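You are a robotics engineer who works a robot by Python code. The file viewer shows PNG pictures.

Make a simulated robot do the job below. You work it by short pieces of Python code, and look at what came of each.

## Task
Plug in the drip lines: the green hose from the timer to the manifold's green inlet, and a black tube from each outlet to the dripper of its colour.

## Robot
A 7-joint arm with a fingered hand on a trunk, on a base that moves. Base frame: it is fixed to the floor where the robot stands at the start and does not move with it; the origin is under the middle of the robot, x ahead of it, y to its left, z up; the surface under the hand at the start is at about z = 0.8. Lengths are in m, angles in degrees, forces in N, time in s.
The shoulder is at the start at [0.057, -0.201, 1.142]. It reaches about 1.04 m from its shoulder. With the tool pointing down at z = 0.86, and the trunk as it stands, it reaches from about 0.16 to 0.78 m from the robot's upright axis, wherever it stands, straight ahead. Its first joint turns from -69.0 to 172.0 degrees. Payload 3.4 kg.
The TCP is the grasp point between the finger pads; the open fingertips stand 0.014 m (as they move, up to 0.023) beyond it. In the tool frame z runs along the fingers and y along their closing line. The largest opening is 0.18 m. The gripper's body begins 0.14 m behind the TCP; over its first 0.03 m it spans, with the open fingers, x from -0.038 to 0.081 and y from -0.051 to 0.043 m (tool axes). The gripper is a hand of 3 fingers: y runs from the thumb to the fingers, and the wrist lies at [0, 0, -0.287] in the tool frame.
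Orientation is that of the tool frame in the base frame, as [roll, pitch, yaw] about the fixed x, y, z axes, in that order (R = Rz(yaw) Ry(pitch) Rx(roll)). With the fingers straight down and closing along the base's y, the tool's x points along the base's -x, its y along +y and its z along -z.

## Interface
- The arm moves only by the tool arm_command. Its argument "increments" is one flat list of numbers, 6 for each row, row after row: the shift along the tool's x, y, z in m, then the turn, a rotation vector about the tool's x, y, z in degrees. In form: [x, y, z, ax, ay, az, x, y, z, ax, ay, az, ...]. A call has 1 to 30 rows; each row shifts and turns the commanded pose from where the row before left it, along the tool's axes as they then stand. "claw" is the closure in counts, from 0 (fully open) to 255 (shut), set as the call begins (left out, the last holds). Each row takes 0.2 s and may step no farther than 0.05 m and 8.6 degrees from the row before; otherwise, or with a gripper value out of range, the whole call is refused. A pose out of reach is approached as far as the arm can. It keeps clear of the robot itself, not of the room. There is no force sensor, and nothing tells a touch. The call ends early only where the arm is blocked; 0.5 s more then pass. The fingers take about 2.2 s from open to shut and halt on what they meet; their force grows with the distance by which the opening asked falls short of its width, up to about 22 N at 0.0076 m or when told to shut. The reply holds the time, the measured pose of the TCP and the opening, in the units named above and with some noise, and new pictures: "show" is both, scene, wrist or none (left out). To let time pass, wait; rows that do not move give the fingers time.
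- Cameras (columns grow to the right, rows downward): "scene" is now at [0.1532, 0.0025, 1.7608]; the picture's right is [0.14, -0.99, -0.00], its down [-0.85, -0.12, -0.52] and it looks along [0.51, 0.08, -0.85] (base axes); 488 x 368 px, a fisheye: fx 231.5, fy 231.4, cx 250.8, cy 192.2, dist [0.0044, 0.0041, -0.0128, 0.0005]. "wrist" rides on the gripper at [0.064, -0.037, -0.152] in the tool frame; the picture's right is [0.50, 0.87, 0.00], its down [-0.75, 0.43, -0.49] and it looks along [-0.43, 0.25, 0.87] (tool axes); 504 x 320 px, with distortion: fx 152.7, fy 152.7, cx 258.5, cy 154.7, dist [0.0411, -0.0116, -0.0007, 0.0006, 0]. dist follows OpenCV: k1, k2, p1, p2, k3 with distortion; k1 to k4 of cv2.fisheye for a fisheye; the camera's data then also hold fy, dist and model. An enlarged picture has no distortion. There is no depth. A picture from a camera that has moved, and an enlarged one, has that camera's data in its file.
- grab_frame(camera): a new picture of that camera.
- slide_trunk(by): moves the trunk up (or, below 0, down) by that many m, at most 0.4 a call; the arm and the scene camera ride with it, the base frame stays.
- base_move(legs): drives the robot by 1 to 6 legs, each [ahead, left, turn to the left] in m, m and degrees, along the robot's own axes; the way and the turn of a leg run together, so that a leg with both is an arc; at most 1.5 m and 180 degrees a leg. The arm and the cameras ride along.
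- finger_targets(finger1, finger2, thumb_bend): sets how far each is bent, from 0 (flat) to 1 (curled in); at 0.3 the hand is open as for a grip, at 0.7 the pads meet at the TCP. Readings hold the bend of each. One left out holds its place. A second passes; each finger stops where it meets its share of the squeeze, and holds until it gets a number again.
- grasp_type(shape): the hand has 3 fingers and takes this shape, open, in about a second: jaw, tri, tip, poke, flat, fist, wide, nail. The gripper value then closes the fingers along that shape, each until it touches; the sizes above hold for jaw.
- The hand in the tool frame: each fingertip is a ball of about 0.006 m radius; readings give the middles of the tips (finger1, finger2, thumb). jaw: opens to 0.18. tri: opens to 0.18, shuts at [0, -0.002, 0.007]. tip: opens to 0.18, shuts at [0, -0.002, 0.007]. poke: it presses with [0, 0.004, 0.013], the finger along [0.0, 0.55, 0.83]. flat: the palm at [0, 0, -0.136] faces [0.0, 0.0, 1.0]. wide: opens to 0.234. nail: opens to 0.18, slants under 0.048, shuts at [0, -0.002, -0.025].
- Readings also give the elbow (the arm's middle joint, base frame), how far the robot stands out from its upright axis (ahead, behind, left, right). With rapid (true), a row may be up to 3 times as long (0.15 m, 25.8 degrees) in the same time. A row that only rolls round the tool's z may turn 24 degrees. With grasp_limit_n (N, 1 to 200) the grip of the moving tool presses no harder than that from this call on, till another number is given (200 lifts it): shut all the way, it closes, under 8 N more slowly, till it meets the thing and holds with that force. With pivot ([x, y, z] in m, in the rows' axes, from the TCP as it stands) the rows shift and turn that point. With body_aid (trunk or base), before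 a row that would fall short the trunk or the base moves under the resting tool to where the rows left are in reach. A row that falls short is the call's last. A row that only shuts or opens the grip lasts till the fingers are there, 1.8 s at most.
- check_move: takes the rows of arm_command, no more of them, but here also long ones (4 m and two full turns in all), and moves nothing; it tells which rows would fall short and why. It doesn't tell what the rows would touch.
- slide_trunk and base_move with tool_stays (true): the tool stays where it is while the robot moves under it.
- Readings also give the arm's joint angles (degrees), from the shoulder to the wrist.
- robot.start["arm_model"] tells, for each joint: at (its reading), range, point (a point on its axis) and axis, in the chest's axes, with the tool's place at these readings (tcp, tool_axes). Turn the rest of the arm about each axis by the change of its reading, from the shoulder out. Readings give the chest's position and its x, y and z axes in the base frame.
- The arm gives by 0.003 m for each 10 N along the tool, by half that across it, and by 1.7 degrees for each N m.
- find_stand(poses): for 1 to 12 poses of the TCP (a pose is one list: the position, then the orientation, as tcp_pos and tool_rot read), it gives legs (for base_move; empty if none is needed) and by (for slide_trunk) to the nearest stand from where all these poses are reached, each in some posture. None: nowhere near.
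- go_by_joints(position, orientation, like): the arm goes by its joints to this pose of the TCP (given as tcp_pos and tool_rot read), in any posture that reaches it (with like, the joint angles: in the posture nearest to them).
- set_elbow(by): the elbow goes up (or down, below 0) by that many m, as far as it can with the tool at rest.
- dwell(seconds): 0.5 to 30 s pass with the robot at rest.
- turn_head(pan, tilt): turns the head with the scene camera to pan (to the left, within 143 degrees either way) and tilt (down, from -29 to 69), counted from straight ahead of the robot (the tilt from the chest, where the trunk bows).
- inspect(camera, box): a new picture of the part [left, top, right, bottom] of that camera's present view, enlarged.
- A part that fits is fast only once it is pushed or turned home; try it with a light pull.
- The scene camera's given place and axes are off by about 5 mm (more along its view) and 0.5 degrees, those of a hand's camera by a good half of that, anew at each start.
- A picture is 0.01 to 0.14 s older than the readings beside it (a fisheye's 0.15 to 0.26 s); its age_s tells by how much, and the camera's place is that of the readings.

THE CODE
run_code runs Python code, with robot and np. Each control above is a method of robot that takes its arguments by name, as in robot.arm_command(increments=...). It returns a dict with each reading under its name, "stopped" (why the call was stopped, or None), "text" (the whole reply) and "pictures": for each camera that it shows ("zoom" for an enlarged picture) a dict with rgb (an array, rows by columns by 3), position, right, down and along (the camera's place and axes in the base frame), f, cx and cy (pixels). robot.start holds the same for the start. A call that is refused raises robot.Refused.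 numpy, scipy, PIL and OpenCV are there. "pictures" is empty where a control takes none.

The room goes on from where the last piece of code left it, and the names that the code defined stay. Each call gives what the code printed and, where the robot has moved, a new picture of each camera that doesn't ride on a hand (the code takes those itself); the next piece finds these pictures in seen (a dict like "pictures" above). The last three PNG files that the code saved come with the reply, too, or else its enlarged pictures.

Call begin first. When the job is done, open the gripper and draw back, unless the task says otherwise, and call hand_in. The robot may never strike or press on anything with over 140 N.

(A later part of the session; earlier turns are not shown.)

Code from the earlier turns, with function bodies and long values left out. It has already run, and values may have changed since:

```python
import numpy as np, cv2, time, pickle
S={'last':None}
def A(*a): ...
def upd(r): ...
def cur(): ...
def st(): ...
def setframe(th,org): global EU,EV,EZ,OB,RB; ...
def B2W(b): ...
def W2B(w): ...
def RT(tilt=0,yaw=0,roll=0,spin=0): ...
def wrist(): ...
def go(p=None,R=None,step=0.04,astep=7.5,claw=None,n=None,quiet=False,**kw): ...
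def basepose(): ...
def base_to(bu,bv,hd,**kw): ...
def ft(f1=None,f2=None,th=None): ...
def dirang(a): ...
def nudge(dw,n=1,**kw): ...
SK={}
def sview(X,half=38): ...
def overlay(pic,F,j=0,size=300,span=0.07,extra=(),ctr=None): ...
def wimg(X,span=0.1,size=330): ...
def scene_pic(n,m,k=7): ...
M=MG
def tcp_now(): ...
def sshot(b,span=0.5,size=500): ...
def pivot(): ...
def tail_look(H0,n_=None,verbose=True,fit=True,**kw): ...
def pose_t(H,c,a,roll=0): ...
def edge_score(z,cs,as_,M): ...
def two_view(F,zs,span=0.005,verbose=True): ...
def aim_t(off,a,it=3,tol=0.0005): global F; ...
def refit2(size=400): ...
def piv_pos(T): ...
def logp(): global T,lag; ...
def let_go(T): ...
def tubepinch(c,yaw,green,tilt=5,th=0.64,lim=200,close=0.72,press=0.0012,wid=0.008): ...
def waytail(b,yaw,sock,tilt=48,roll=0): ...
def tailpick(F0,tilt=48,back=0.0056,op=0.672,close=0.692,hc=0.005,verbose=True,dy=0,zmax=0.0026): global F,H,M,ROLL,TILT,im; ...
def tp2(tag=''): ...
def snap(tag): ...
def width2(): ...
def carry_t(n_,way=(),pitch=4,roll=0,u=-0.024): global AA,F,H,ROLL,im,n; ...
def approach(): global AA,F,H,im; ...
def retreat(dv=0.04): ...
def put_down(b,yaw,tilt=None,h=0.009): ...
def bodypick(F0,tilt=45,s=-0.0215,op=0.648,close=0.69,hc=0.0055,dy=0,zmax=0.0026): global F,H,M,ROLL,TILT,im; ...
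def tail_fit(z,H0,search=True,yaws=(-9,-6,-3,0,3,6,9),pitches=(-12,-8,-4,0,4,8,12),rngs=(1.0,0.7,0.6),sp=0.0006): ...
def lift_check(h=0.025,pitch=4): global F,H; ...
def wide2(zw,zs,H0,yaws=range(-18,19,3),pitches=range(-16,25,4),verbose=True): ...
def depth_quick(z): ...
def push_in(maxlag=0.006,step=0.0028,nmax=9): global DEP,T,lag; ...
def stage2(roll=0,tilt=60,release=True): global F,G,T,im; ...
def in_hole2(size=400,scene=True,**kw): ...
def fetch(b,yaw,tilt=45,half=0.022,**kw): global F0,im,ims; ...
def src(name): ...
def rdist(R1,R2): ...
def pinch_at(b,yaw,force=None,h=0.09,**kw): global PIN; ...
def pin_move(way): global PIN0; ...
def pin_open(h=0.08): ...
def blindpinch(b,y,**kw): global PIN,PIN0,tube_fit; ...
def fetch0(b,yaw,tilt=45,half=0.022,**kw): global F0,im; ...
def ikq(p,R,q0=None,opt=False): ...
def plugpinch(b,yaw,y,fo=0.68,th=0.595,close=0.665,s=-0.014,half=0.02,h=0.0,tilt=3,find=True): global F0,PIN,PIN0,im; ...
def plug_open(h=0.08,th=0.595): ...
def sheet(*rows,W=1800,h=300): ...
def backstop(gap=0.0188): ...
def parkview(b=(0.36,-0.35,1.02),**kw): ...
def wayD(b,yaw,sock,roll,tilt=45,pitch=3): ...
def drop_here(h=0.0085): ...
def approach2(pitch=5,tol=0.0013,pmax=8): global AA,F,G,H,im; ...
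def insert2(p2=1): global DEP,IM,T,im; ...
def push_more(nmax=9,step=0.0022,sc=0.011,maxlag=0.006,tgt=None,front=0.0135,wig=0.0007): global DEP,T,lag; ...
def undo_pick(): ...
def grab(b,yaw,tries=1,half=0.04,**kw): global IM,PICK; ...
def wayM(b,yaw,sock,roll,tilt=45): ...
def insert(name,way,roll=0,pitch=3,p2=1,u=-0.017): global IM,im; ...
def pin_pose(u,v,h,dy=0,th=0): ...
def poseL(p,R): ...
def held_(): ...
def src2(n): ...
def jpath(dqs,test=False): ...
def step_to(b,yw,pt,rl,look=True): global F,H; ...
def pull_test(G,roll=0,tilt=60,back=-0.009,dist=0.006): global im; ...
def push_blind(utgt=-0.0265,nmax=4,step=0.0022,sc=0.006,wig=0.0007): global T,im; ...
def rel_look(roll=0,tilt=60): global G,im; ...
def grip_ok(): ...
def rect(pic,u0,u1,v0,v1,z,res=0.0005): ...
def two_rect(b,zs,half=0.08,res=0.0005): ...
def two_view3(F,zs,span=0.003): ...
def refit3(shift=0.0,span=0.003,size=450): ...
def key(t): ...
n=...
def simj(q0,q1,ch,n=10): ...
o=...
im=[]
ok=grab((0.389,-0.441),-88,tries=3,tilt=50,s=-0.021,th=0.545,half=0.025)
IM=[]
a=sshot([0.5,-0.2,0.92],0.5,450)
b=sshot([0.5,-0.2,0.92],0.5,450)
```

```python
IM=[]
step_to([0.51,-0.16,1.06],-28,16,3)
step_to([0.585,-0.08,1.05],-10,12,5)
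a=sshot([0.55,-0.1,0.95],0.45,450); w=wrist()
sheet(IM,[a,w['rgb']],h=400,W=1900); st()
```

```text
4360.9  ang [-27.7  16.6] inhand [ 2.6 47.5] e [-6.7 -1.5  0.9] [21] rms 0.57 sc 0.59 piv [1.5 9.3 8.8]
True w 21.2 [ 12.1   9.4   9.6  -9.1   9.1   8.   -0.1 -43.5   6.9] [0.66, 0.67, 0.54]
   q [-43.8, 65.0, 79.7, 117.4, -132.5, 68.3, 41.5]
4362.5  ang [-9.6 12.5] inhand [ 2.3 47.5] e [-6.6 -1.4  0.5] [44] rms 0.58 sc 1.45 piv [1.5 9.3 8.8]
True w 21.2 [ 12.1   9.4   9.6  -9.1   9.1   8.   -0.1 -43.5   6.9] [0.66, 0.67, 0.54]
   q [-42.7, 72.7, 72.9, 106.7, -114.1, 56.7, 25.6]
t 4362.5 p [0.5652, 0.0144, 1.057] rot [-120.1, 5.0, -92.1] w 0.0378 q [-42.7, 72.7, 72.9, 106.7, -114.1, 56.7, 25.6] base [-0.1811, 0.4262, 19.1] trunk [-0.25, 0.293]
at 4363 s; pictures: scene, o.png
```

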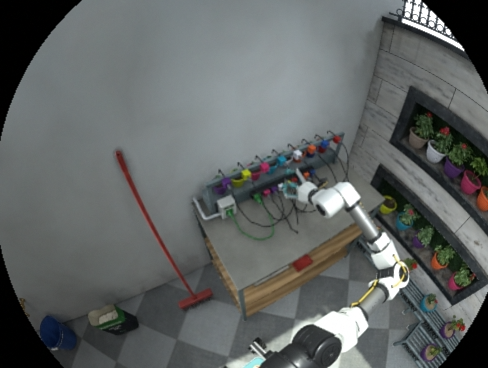

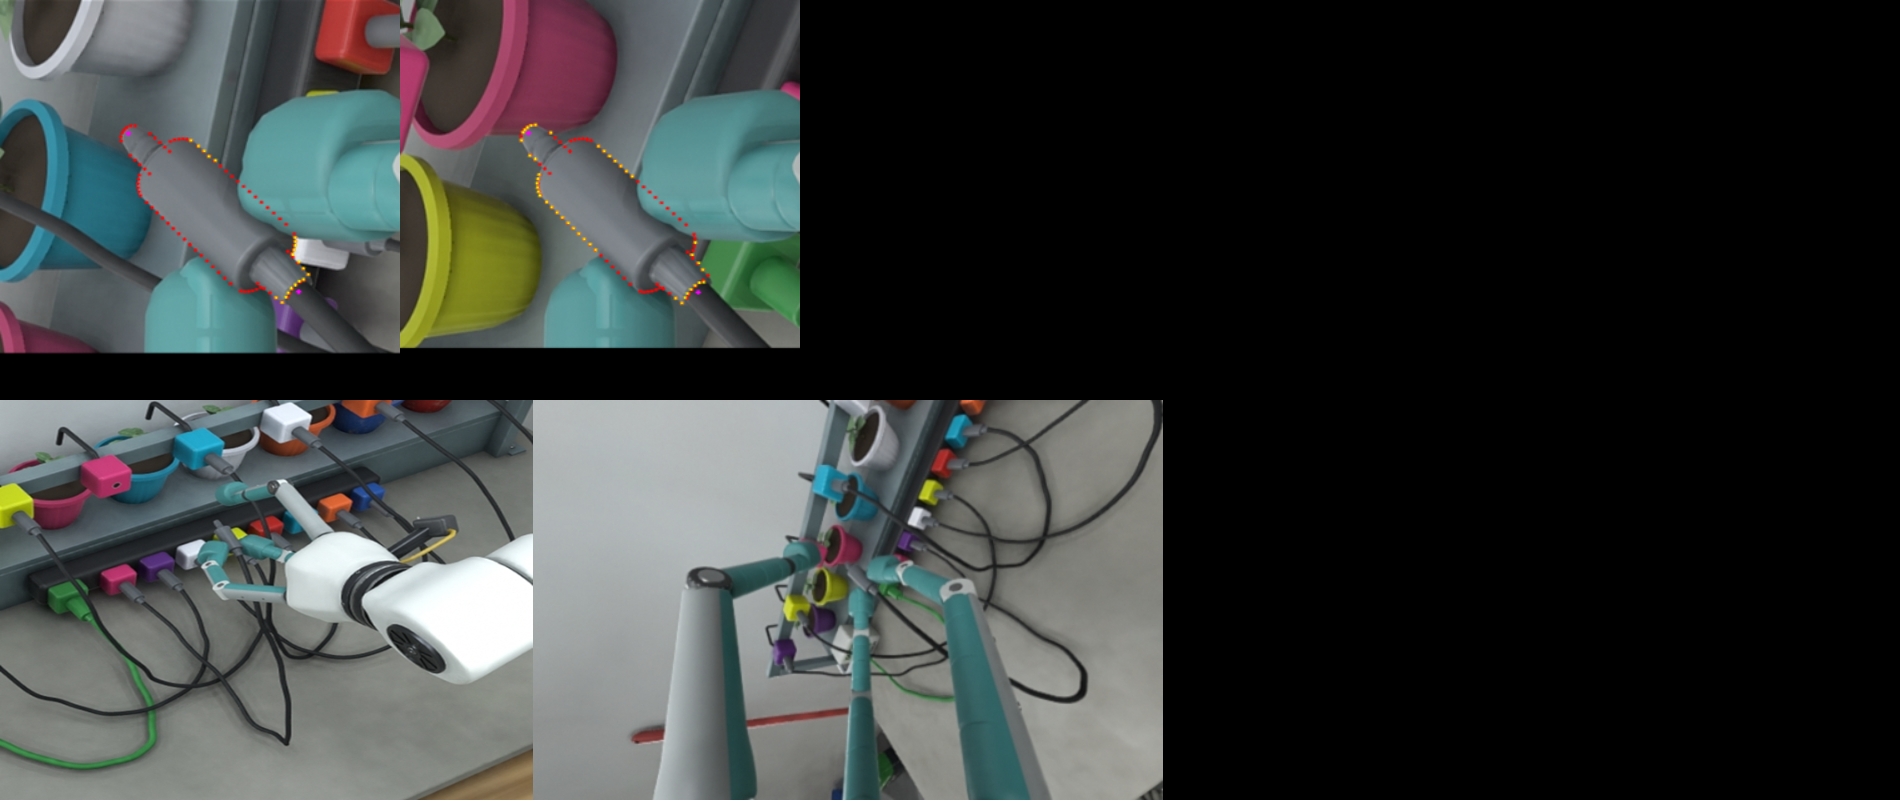

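```python
IM=[]
ok=carry_t('Dpink',way=[([0.635,-0.055,1.036],-3,8,4)],pitch=5,roll=4,u=-0.017); IM=list(im); tp2(); print(ok); st()
a=sshot([0.66,-0.06,1.03],0.2,400)
sheet(IM+[a],h=450,W=1900)
```

```text
True width 21.2 [-43.3, 89.7, 62.8, 85.9, -96.0, 49.9, 10.7]
4364.7 holes 1 True tip [-17.   -0.6   0.3] ang [-0.3  5.8] inhand [ 1.9 47. ] e [-6.2 -1.  -0.2] [42] rms 0.75 sc 1.91 piv [1.5 9.3 8.8]
two views: t [2.5 1.5] sc 2.34 [42, 7] rms 0.62 tip [-15.9  -0.1  -0.9] [-0.9  6.5] e [-5.3 -0.1 -1.9] sd [0.12 0.08 0.15 0.18 0.31]
 [ 12.1   9.4   9.6  -9.1   9.1   8.   -0.1 -43.5   6.9] [0.66, 0.67, 0.54]
True
t 4364.7 p [0.6511, 0.0529, 1.0423] rot [-127.4, 4.1, -83.0] w 0.0378 q [-43.3, 89.7, 62.8, 85.9, -96.0, 49.9, 10.7] base [-0.1812, 0.4261, 19.0] trunk [-0.25, 0.293]
at 4365 s; pictures: scene, o.png
```

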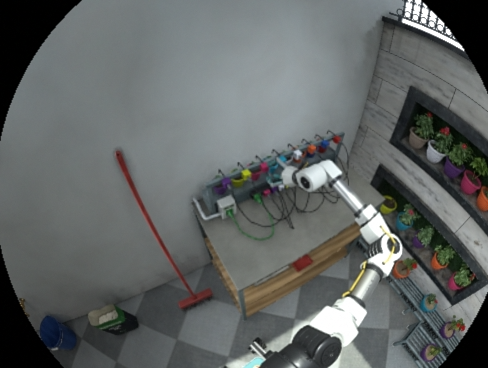

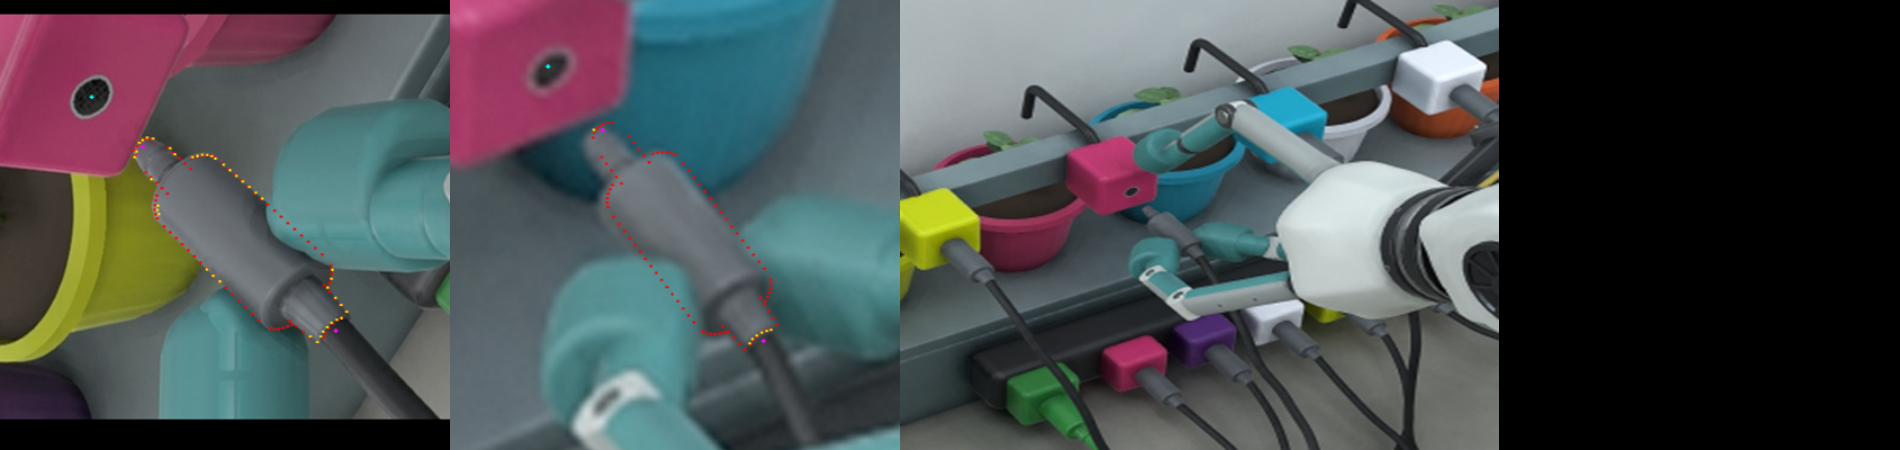

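```python
res=[]
for sh in (0.0,0.002):
    G=refit3(sh,0.003); print(sh,G['tip']*1000,G['n'],G['e']*1000,dirang(G['a'])); res.append(G)
sheet([g['img'] for g in res],h=450,W=1900)
```

```text
edge views: t [1. 2.] sc 2.38 tip [-15.    1.1  -3. ] [0.7 3.6] e [-4.5  0.1 -2.3]
0.0 [-14.9768   1.0661  -2.9594] [44] [-4.4615  0.0821 -2.2817] (np.float64(0.724969301627398), np.float64(3.614709696565975))
edge views: t [-0.2  2. ] sc 2.36 tip [-15.    0.9  -2.7] [0.2 4.5] e [-4.5  0.2 -2.6]
0.002 [-14.9638   0.9009  -2.7363] [46] [-4.4741  0.2428 -2.6158] (np.float64(0.19682813926656165), np.float64(4.523222841589233))
at 4365 s; pictures: o.png
```

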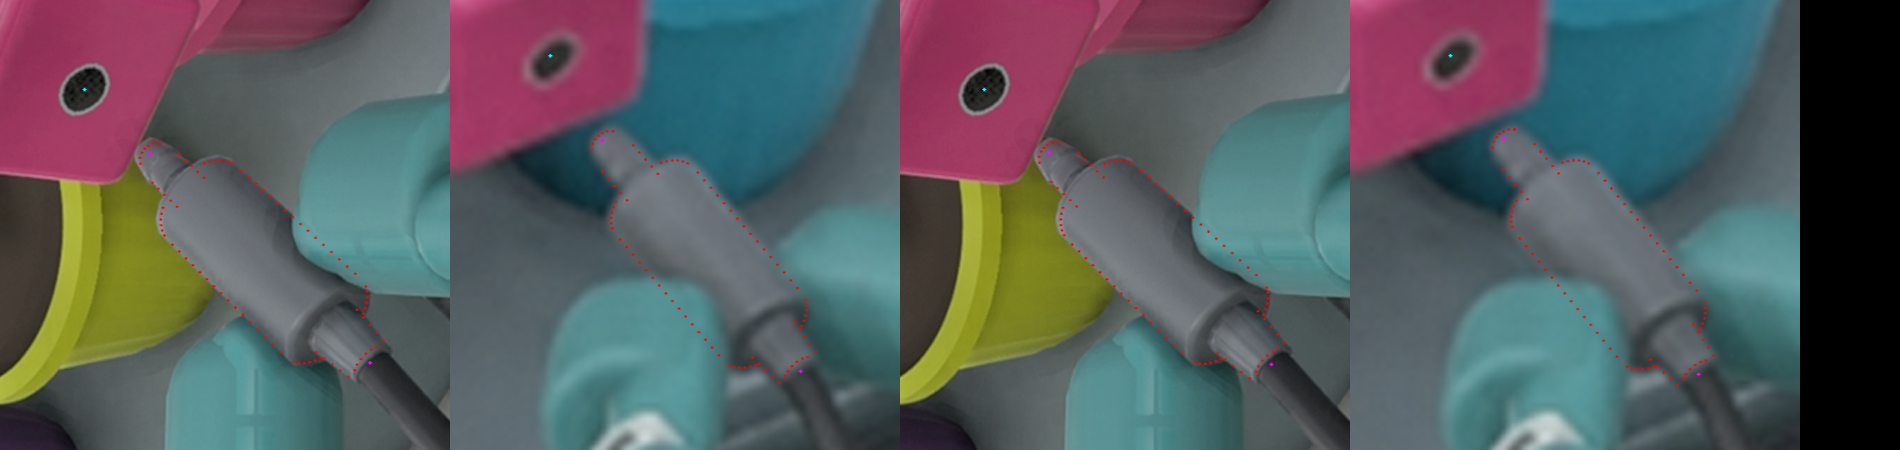

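```python
F=res[1]; H=F['H']; d=A(-0.0035,0,0)-F['tip']; nudge(RB@d,3)
res=[]
for sh in (0.0,0.002):
    G=refit3(sh,0.0025); print(sh,G['tip']*1000,G['n'],G['e']*1000,dirang(G['a'])); res.append(G)
tp2(); sheet([g['img'] for g in res],h=450,W=1900)
```

```text
edge views: t [-0.5  2. ] sc 2.41 tip [-3.6  1.  -0.2] [0.5 4.1] e [-5.  -0.2 -1.7]
0.0 [-3.604   1.0443 -0.2338] [45] [-4.9921 -0.197  -1.732 ] (np.float64(0.5181924890880316), np.float64(4.064521762350319))
edge views: t [-2.5  2.5] sc 2.44 tip [-3.8  0.9 -0.1] [0.4 4.1] e [-5.2 -0.2 -1.6]
0.002 [-3.7931  0.9243 -0.113 ] [42] [-5.1756 -0.2289 -1.6234] (np.float64(0.37895990445637434), np.float64(4.106321669303597))
 [ 12.1   9.4   9.6  -9.1   9.1   8.   -0.1 -43.5   6.9] [0.66, 0.67, 0.54]
at 4366 s; pictures: scene, o.png
```

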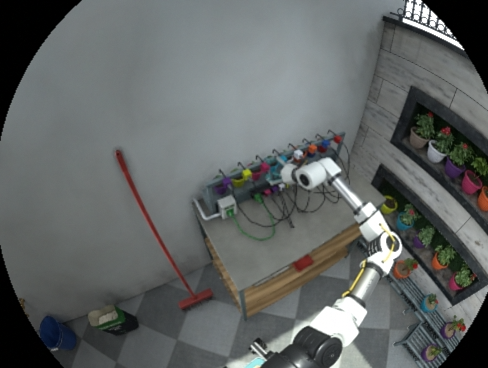

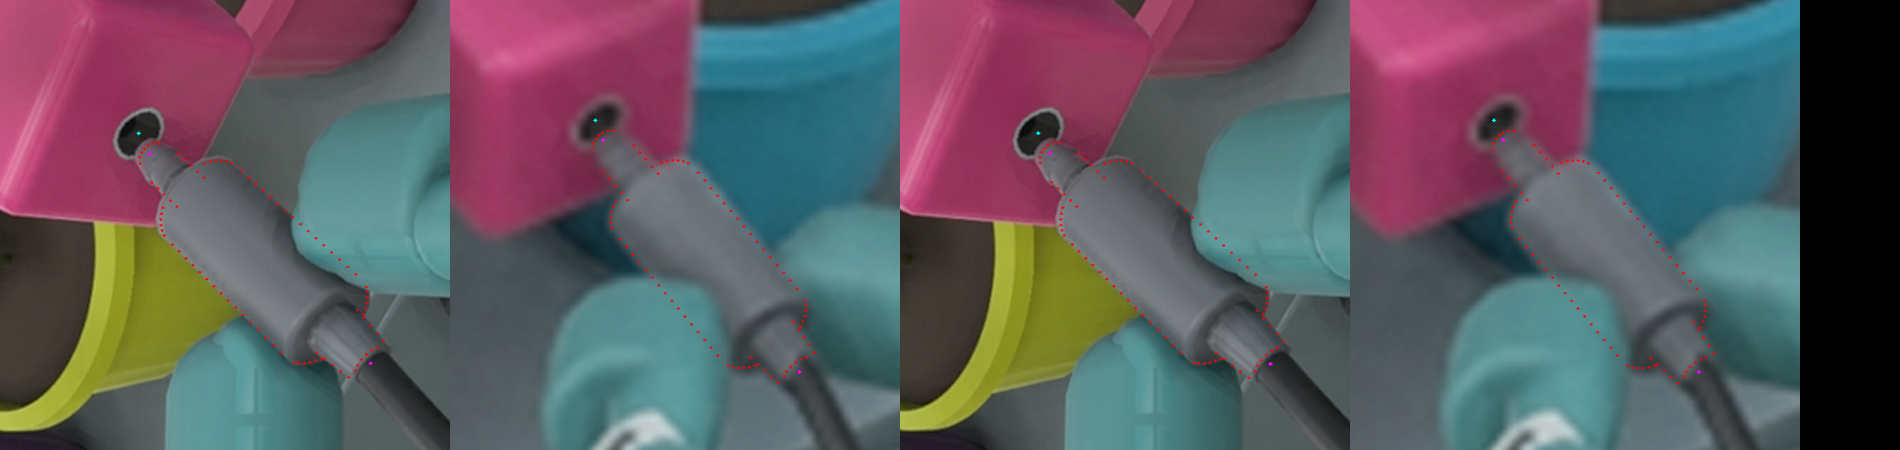

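```python
F=res[0]; H=F['H']; F['tip']=A(-0.0036,0.001,-0.0001)
d=A(0.002-F['tip'][0],-F['tip'][1],-F['tip'][2]); nudge(RB@(d*A(0.45,1,1))); nudge(RB@(d*A(0.55,0,0))); S['lag']=0
T=tcp_now(); IM=[overlay(T['pic'],dict(c=SK[n].copy(),a=EU,M=M),None,size=450,span=0.06,ctr=SK[n]-0.018*EU)]; print(piv_pos(T)*1000, depth_quick(T['pic'])); tp2()
zs=scene_pic(n,SK[n]-0.018*EU); IM.append(overlay(zs,dict(c=SK[n].copy(),a=EU,M=M),None,size=450,span=0.06,ctr=SK[n]-0.018*EU))
sheet(IM,h=450,W=1900)
```

```text
[-32.3753  -0.0018  -1.8939] (np.float64(1.670596784121335), np.float64(2.0), 2, 4)
 [ 12.1   9.4   9.6  -9.1   9.1   8.   -0.1 -43.5   6.9] [0.66, 0.67, 0.54]
at 4367 s; pictures: scene, o.png
```

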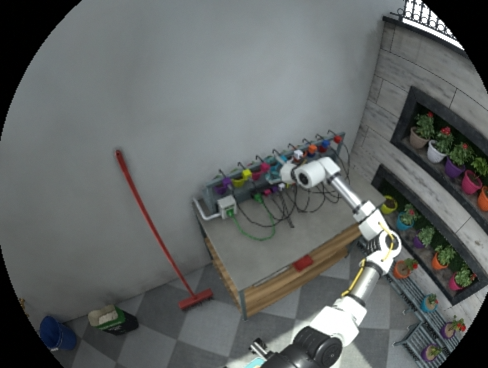

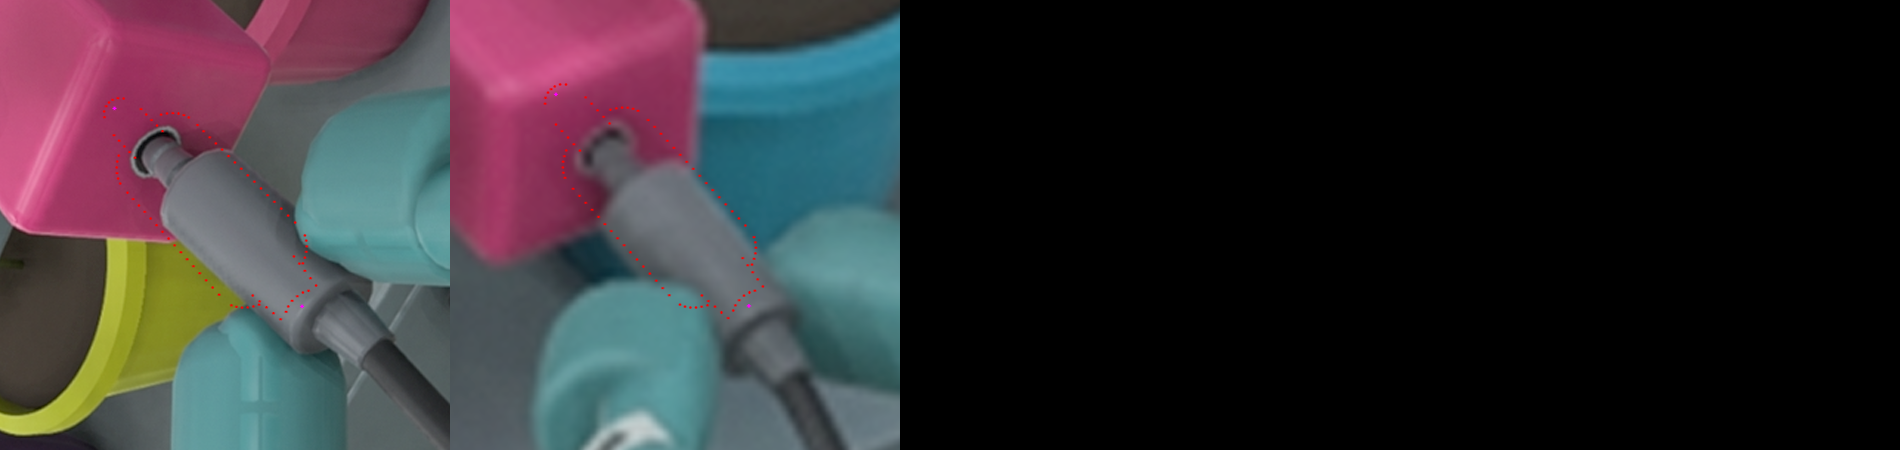

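```python
F['e']=A(-0.005,-0.0002,-0.0017)
im=[]; push_more(nmax=7,sc=0.007); print(DEP,S['lag']); st()
zs=scene_pic(n,SK[n]-0.018*EU); im.append(overlay(zs,dict(c=SK[n].copy(),a=EU,M=M),None,size=400,span=0.07,ctr=SK[n]-0.018*EU))
sheet(im,h=450,W=1900)
```

```text
cmd 0.2 lag 1.1 piv [-33.4  -0.7   2.6] [13.  9.  9. -9.  9.  8.] depth [1.8 1.5 0.  1. ]
  cmd 2.4 lag 1.5 piv [-31.8   0.    0.5] [13.  9.  9. -9. 10.  8.] depth [1.8 3.  0.  4. ]
  cmd 4.6 lag 2.5 piv [-31.4  -0.4  -0.4] [13. 12.  8. -9. 11.  9.] depth [1.7 3.  2.  1. ]
  cmd 6.8 lag 1.7 piv [-28.5   0.6   0.8] [13. 12.  8. -9. 11.  9.] depth [ 1.9  5.5 -2.   4. ]
  cmd 9.0 lag 3.0 piv [-27.8   0.2   1.7] [13. 12. 10. -9. 12.  9.] depth [ 1.9  7.  -2.   4. ]
  cmd 11.2 lag 2.6 piv [-25.5   0.2   1. ] [13. 12. 10. -8. 13.  9.] depth [ 1.9  7.5 -2.   4. ]
7.5 0.00255158156342232
t 4373.1 p [0.6761, 0.0562, 1.0501] rot [-127.6, 4.0, -83.1] w 0.0415 q [-43.3, 94.4, 61.1, 80.4, -92.5, 48.5, 9.2] base [-0.1812, 0.4261, 19.1] trunk [-0.25, 0.293]
at 4373 s; pictures: scene, o.png
```

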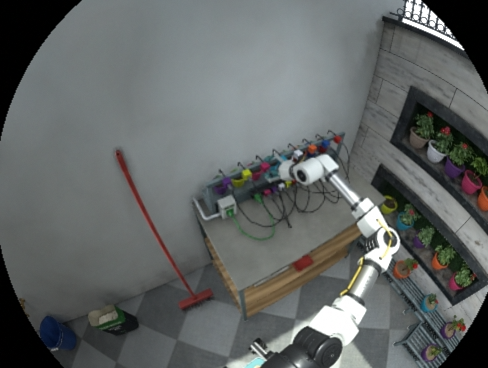

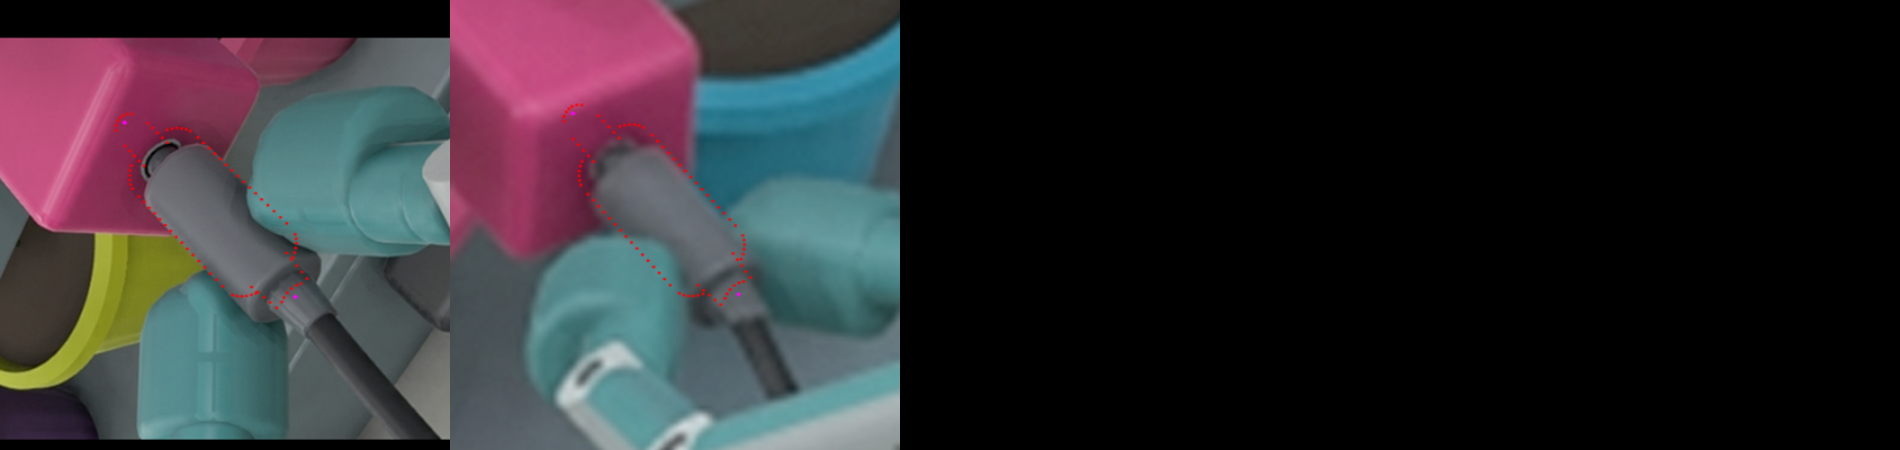

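```python
im=[]; push_more(nmax=1,sc=0.007); print(DEP,S['lag'])
rel_look(4); st(); print(G['gap'],G['sc'])
sheet(im,h=450,W=1900)
```

```text
cmd 4.8 lag 3.9 piv [-24.6  -0.1   1.1] [13. 12. 10. -8. 13.  9.] depth [ 1.9  7.  -2.   4. ]
7.0 0.003879552745162131
in hole [ 2.7  7.5 -2.   4. ] [40, 16] rms 0.88 gap 3.7 tip [ 8.  -0.   0.9] [-1.5  5.7]
t 4377.0 p [0.6459, 0.0502, 1.0484] rot [-120.2, 3.5, -81.0] w 0.0338 q [-41.2, 84.6, 61.6, 90.3, -98.1, 43.3, 8.7] base [-0.1812, 0.4261, 19.1] trunk [-0.25, 0.293]
0.003702678744872891 2.682597941406846
at 4377 s; pictures: scene, o.png
```

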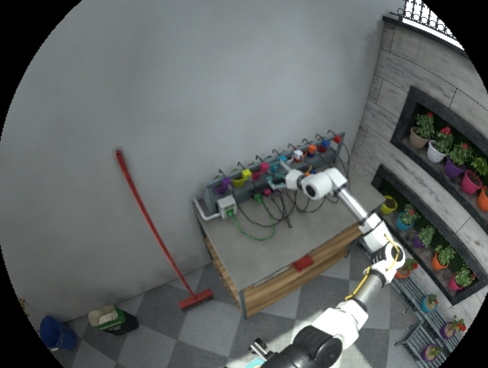

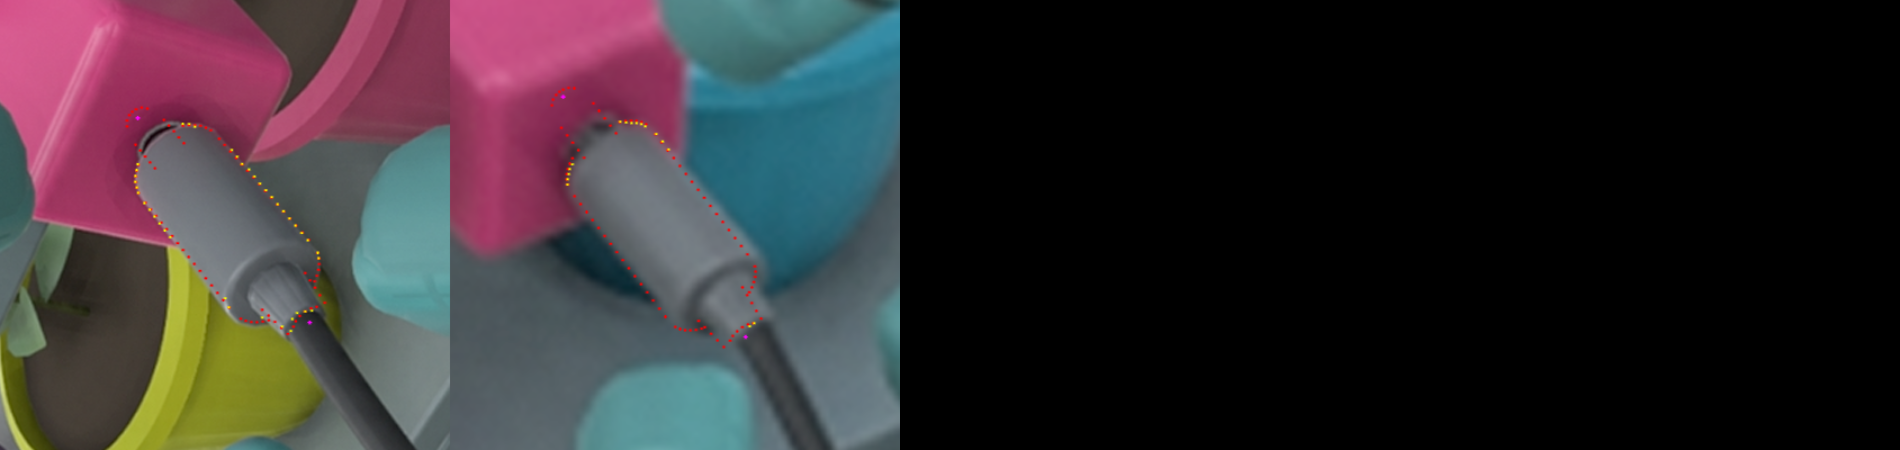

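```python
G=stage2(roll=4,release=False); print(G['gap'],G['sc']); st()
sheet(im,h=450,W=1900)
```

```text
in hole [ 2.5  8.  -2.   4. ] [42, 18] rms 0.90 gap 3.6 tip [ 8.1 -0.2  1. ] [-1.7  6.1]
pinch err [-0.   0.1  0. ] 1
 [  7.    3.5   7.4  -6.1   3.    7.3   0.5 -36.    7.8] [0.7, 0.7, 0.57]
  cmd 1.0 lag 0.9 piv [-38.1   0.4  -2.1] [ 7.  4.  7. -6.  3.  7.] depth [ 1.9  9.5 -4.   1. ]
  cmd 2.0 lag 0.9 piv [-38.3   0.8  -1.1] [ 7.  5.  7. -6.  4.  7.] depth [ 1.9  8.5 -2.  -2. ]
  cmd 4.8 lag 2.7 piv [-36.8   1.1   1.2] [ 8.  6.  8. -8.  5.  8.] depth [ 1.5 10.  -4.  -2. ]
  cmd 7.6 lag -2.8 piv [-29.8   1.2   0.1] [ 10.   8.   8. -11.   8.   8.] depth [ 1.8  6.5 -2.   4. ]
in hole [ 0.1  7.  -4.   1. ] [1, 1] rms 0.15 gap 5.2 tip [ 6.6 -0.4  0.1] [-4.5  0.9]
0.005190707837472454 0.12527677979339955
t 4386.5 p [0.6569, 0.0496, 1.0466] rot [-120.1, 4.1, -81.0] w 0.0326 q [-40.8, 86.0, 59.6, 88.1, -96.3, 41.4, 8.0] base [-0.1812, 0.4261, 19.1] trunk [-0.25, 0.293]
at 4386 s; pictures: scene, o.png
```

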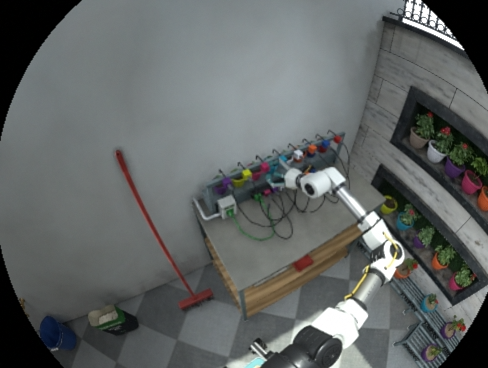

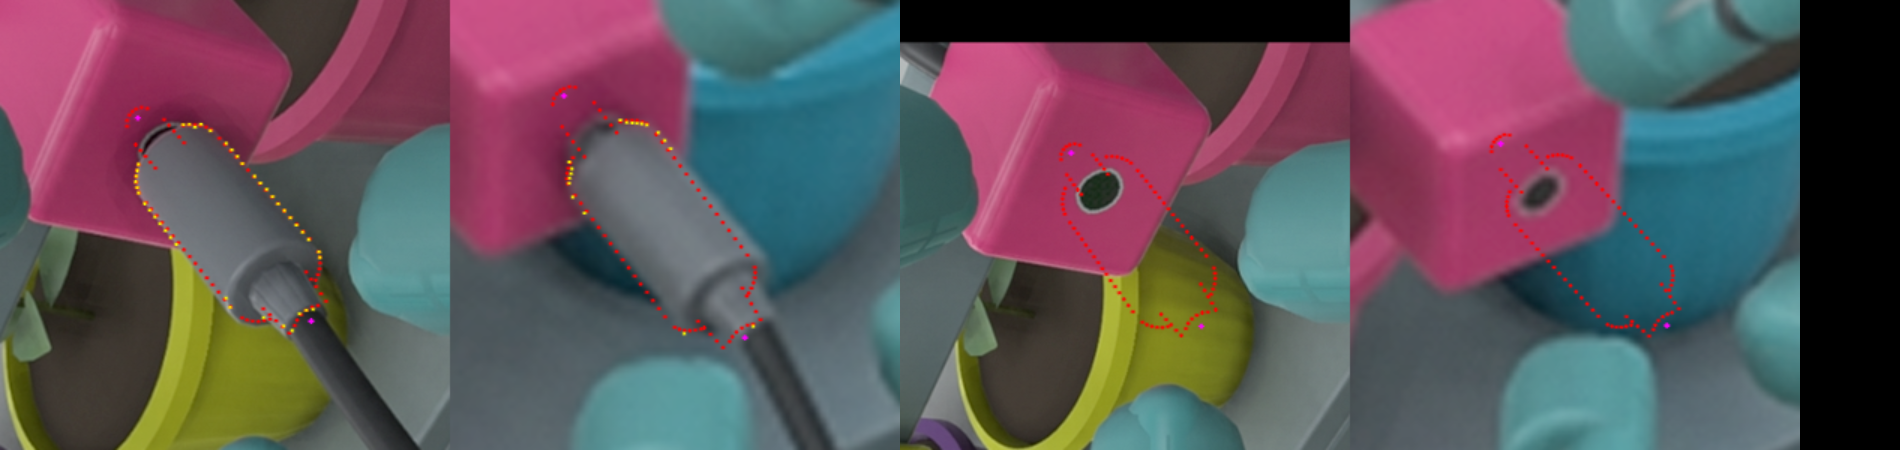

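```python
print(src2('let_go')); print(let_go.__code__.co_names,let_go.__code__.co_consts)
nudge(-0.02*EU+0.05*EZ,3); nudge(-0.10*EU+0.04*EZ,3); r=go(B2W([0.5,-0.2,1.12]),RT(45,10,0,-90),step=0.03); st()
a=sshot([0.58,-0.05,0.84],0.4,700); w=wrist()
sheet([a,w['rgb']],h=600,W=1900)
```

```text
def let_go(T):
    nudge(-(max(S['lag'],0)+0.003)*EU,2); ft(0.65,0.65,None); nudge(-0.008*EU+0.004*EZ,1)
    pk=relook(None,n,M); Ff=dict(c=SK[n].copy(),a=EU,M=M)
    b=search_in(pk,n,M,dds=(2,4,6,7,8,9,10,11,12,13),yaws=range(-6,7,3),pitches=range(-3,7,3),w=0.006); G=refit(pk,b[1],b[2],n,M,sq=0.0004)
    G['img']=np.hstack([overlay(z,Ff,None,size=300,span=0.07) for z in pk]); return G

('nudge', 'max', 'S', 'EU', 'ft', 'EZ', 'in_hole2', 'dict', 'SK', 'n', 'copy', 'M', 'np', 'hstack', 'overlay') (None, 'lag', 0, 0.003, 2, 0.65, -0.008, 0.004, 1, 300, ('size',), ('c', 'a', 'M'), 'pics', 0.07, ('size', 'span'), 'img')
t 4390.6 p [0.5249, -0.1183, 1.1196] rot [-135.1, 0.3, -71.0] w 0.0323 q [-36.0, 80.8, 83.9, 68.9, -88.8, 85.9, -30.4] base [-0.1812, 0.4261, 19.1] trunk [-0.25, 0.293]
at 4391 s; pictures: scene, o.png
```

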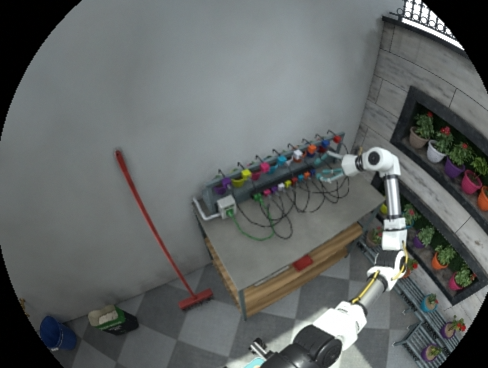

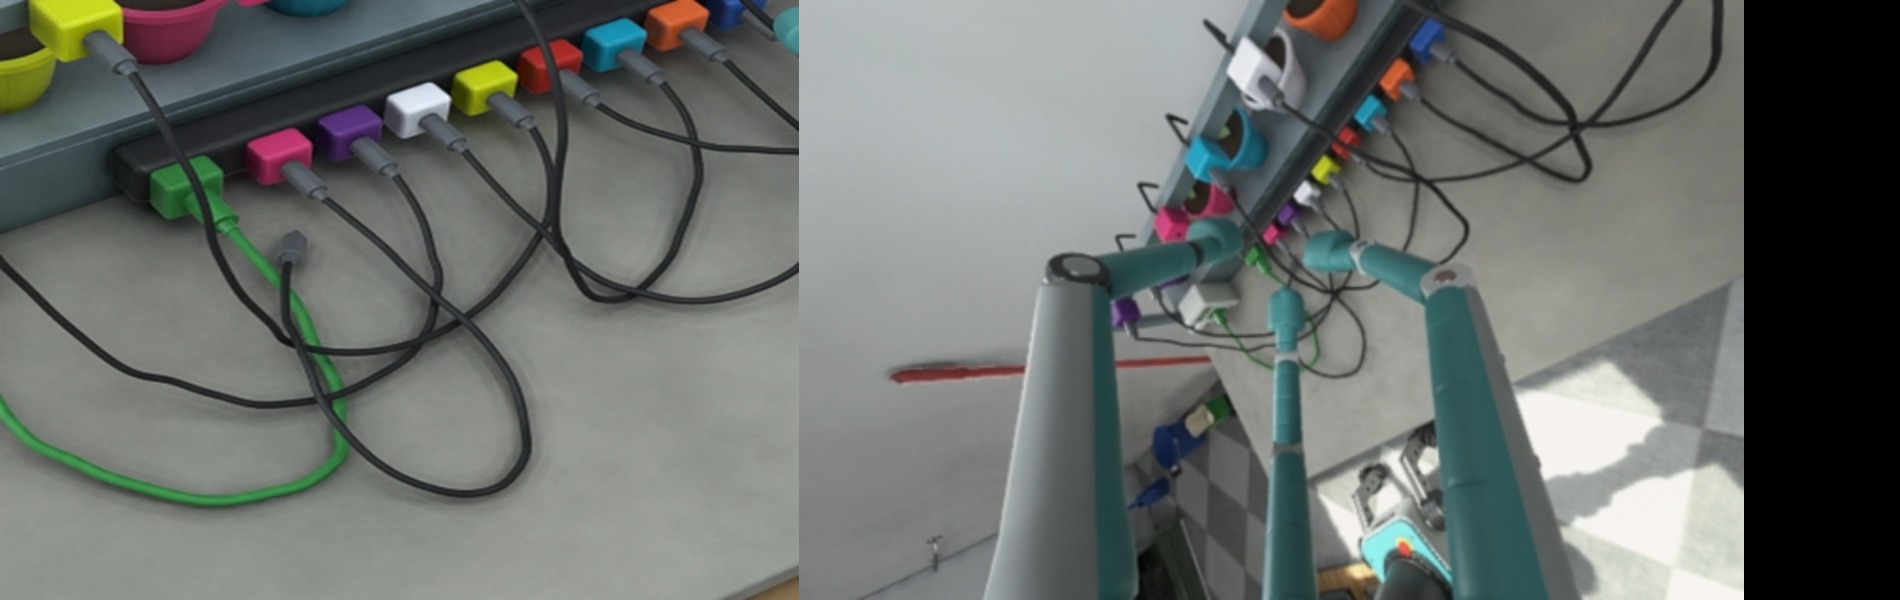

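```python
r=go(B2W([0.44,-0.12,1.0]),RT(5,10,0,0),step=0.035); st()
f=two_rect; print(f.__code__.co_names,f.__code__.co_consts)
w=wrist(); z=sview(B2W([0.55,-0.02,0.82]),half=30)
rows=[]
for zz in (0.806,0.83):
    a=rect(z,0.40,0.72,-0.16,0.14,zz,res=0.0007); b=rect(w,0.40,0.72,-0.16,0.14,zz,res=0.0007); rows+= [np.asarray(a),np.asarray(b)]
sheet(rows,h=457,W=1900)
```

```text
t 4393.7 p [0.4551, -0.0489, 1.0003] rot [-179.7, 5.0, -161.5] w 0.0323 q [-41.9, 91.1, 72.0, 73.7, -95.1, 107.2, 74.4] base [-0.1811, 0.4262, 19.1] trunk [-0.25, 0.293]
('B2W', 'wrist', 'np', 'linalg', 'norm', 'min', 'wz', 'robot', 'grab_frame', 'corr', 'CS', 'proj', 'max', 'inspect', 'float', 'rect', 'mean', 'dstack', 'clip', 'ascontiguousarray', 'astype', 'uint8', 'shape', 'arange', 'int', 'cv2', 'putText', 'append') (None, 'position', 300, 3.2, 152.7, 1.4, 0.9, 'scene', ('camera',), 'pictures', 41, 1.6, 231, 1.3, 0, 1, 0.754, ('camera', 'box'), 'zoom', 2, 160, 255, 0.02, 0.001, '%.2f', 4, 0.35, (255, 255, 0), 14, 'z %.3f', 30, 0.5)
at 4394 s; pictures: scene, o.png
```

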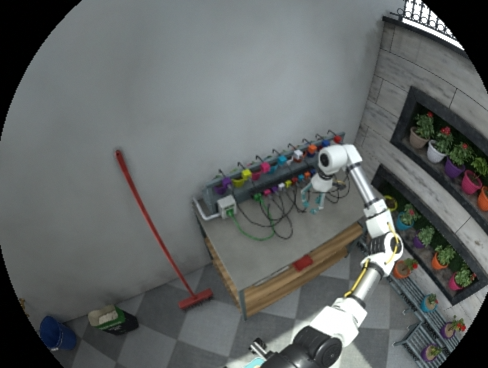

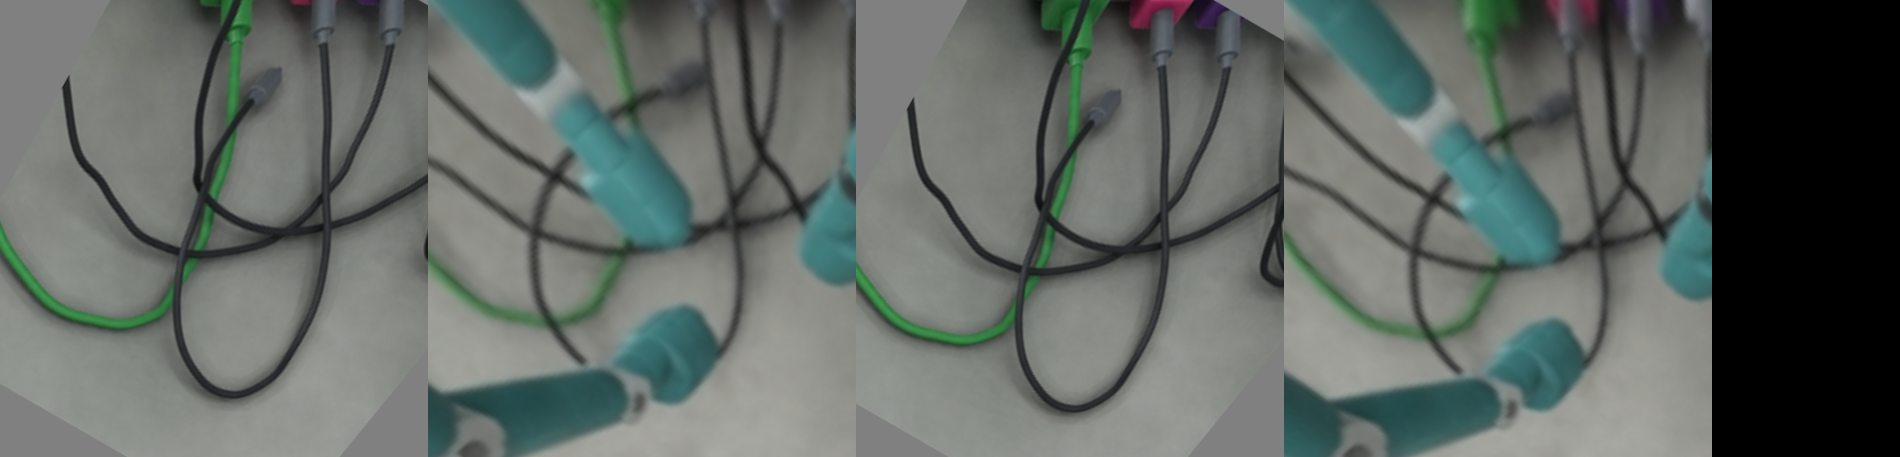

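```python
ft(0.69,0.69,0.58)
r=go(B2W([0.50,0.028,0.93]),RT(5,5,0,0),step=0.035); st()
o=two_rect((0.50,0.02),(0.84,0.85,0.86),half=0.09)
print(type(o))
try: sheet(o,h=500,W=1900)
except Exception as e: print(e)
```

```text
t 4396.8 p [0.4883, 0.1044, 0.929] rot [179.7, 5.1, -166.1] w 0.026 q [-49.1, 100.8, 61.7, 84.7, -85.4, 90.3, 99.2] base [-0.1812, 0.4261, 19.1] trunk [-0.25, 0.293]
Traceback (most recent call last):
  File "code594", line 3, in <module>
    o=two_rect((0.50,0.02),(0.84,0.85,0.86),half=0.09)
  File "code477", line 6, in two_rect
    X=B2W(b); w=wrist(); d=np.linalg.norm(X-w['position']); px=min(300,3.2*half/d*152.7); zw=wz(X,w,(px*1.4,px*0.9))
ValueError: matmul: Input operand 1 has a mismatch in its core dimension 0, with gufunc signature (n?,k),(k,m?)->(n?,m?) (size 3 is different from 2)
at 4397 s; pictures: scene
```

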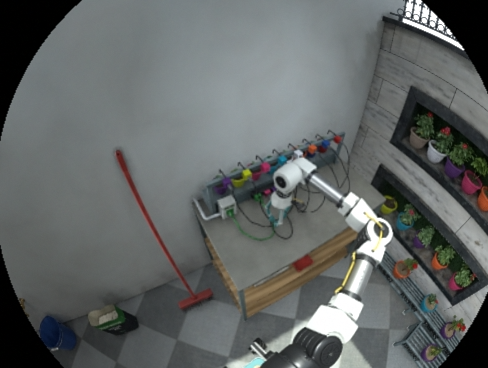

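```python
o=two_rect((0.50,0.02,0.85),(0.84,0.85,0.86),half=0.09)
print(type(o))
sheet(o,[wrist()['rgb']],h=500,W=1900)
```

```text
<class 'list'>
at 4397 s; pictures: o.png
```

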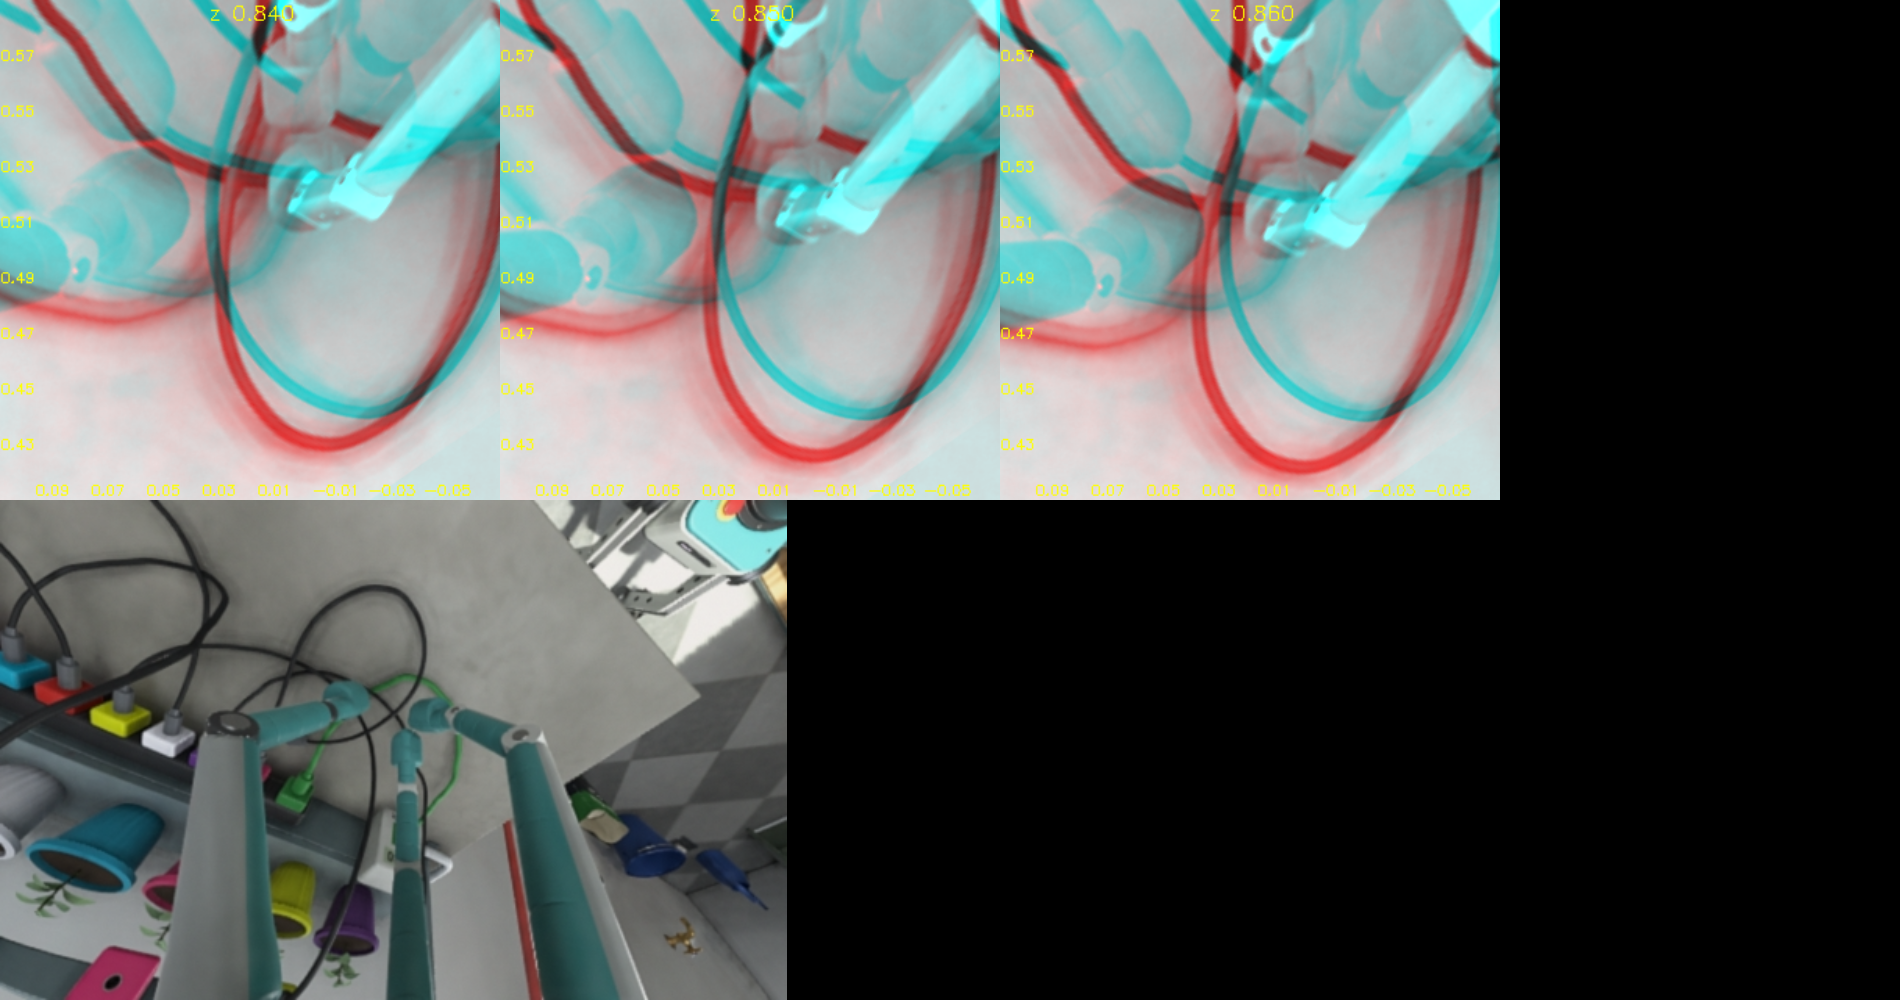

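```python
ft(0.69,0.69,0.60)
R=RT(5,-3,0,0); X=B2W([0.503,0.030,0.845]); p=X-R@A(0,-0.012,-0.004)
r=go(p+0.03*EZ,R,step=0.02); a=wimg(X,0.08,400)
r=go(p,R,step=0.008); b=wimg(X,0.08,400); c=sshot(W2B(X),0.1,400); tp2()
sheet([a,b,c],h=450,W=1900)
```

```text
[  6.7   4.1   8.3  -7.9   5.3   7.7   0.3 -28.9   7.8] [0.69, 0.69, 0.6]
at 4401 s; pictures: scene, o.png
```

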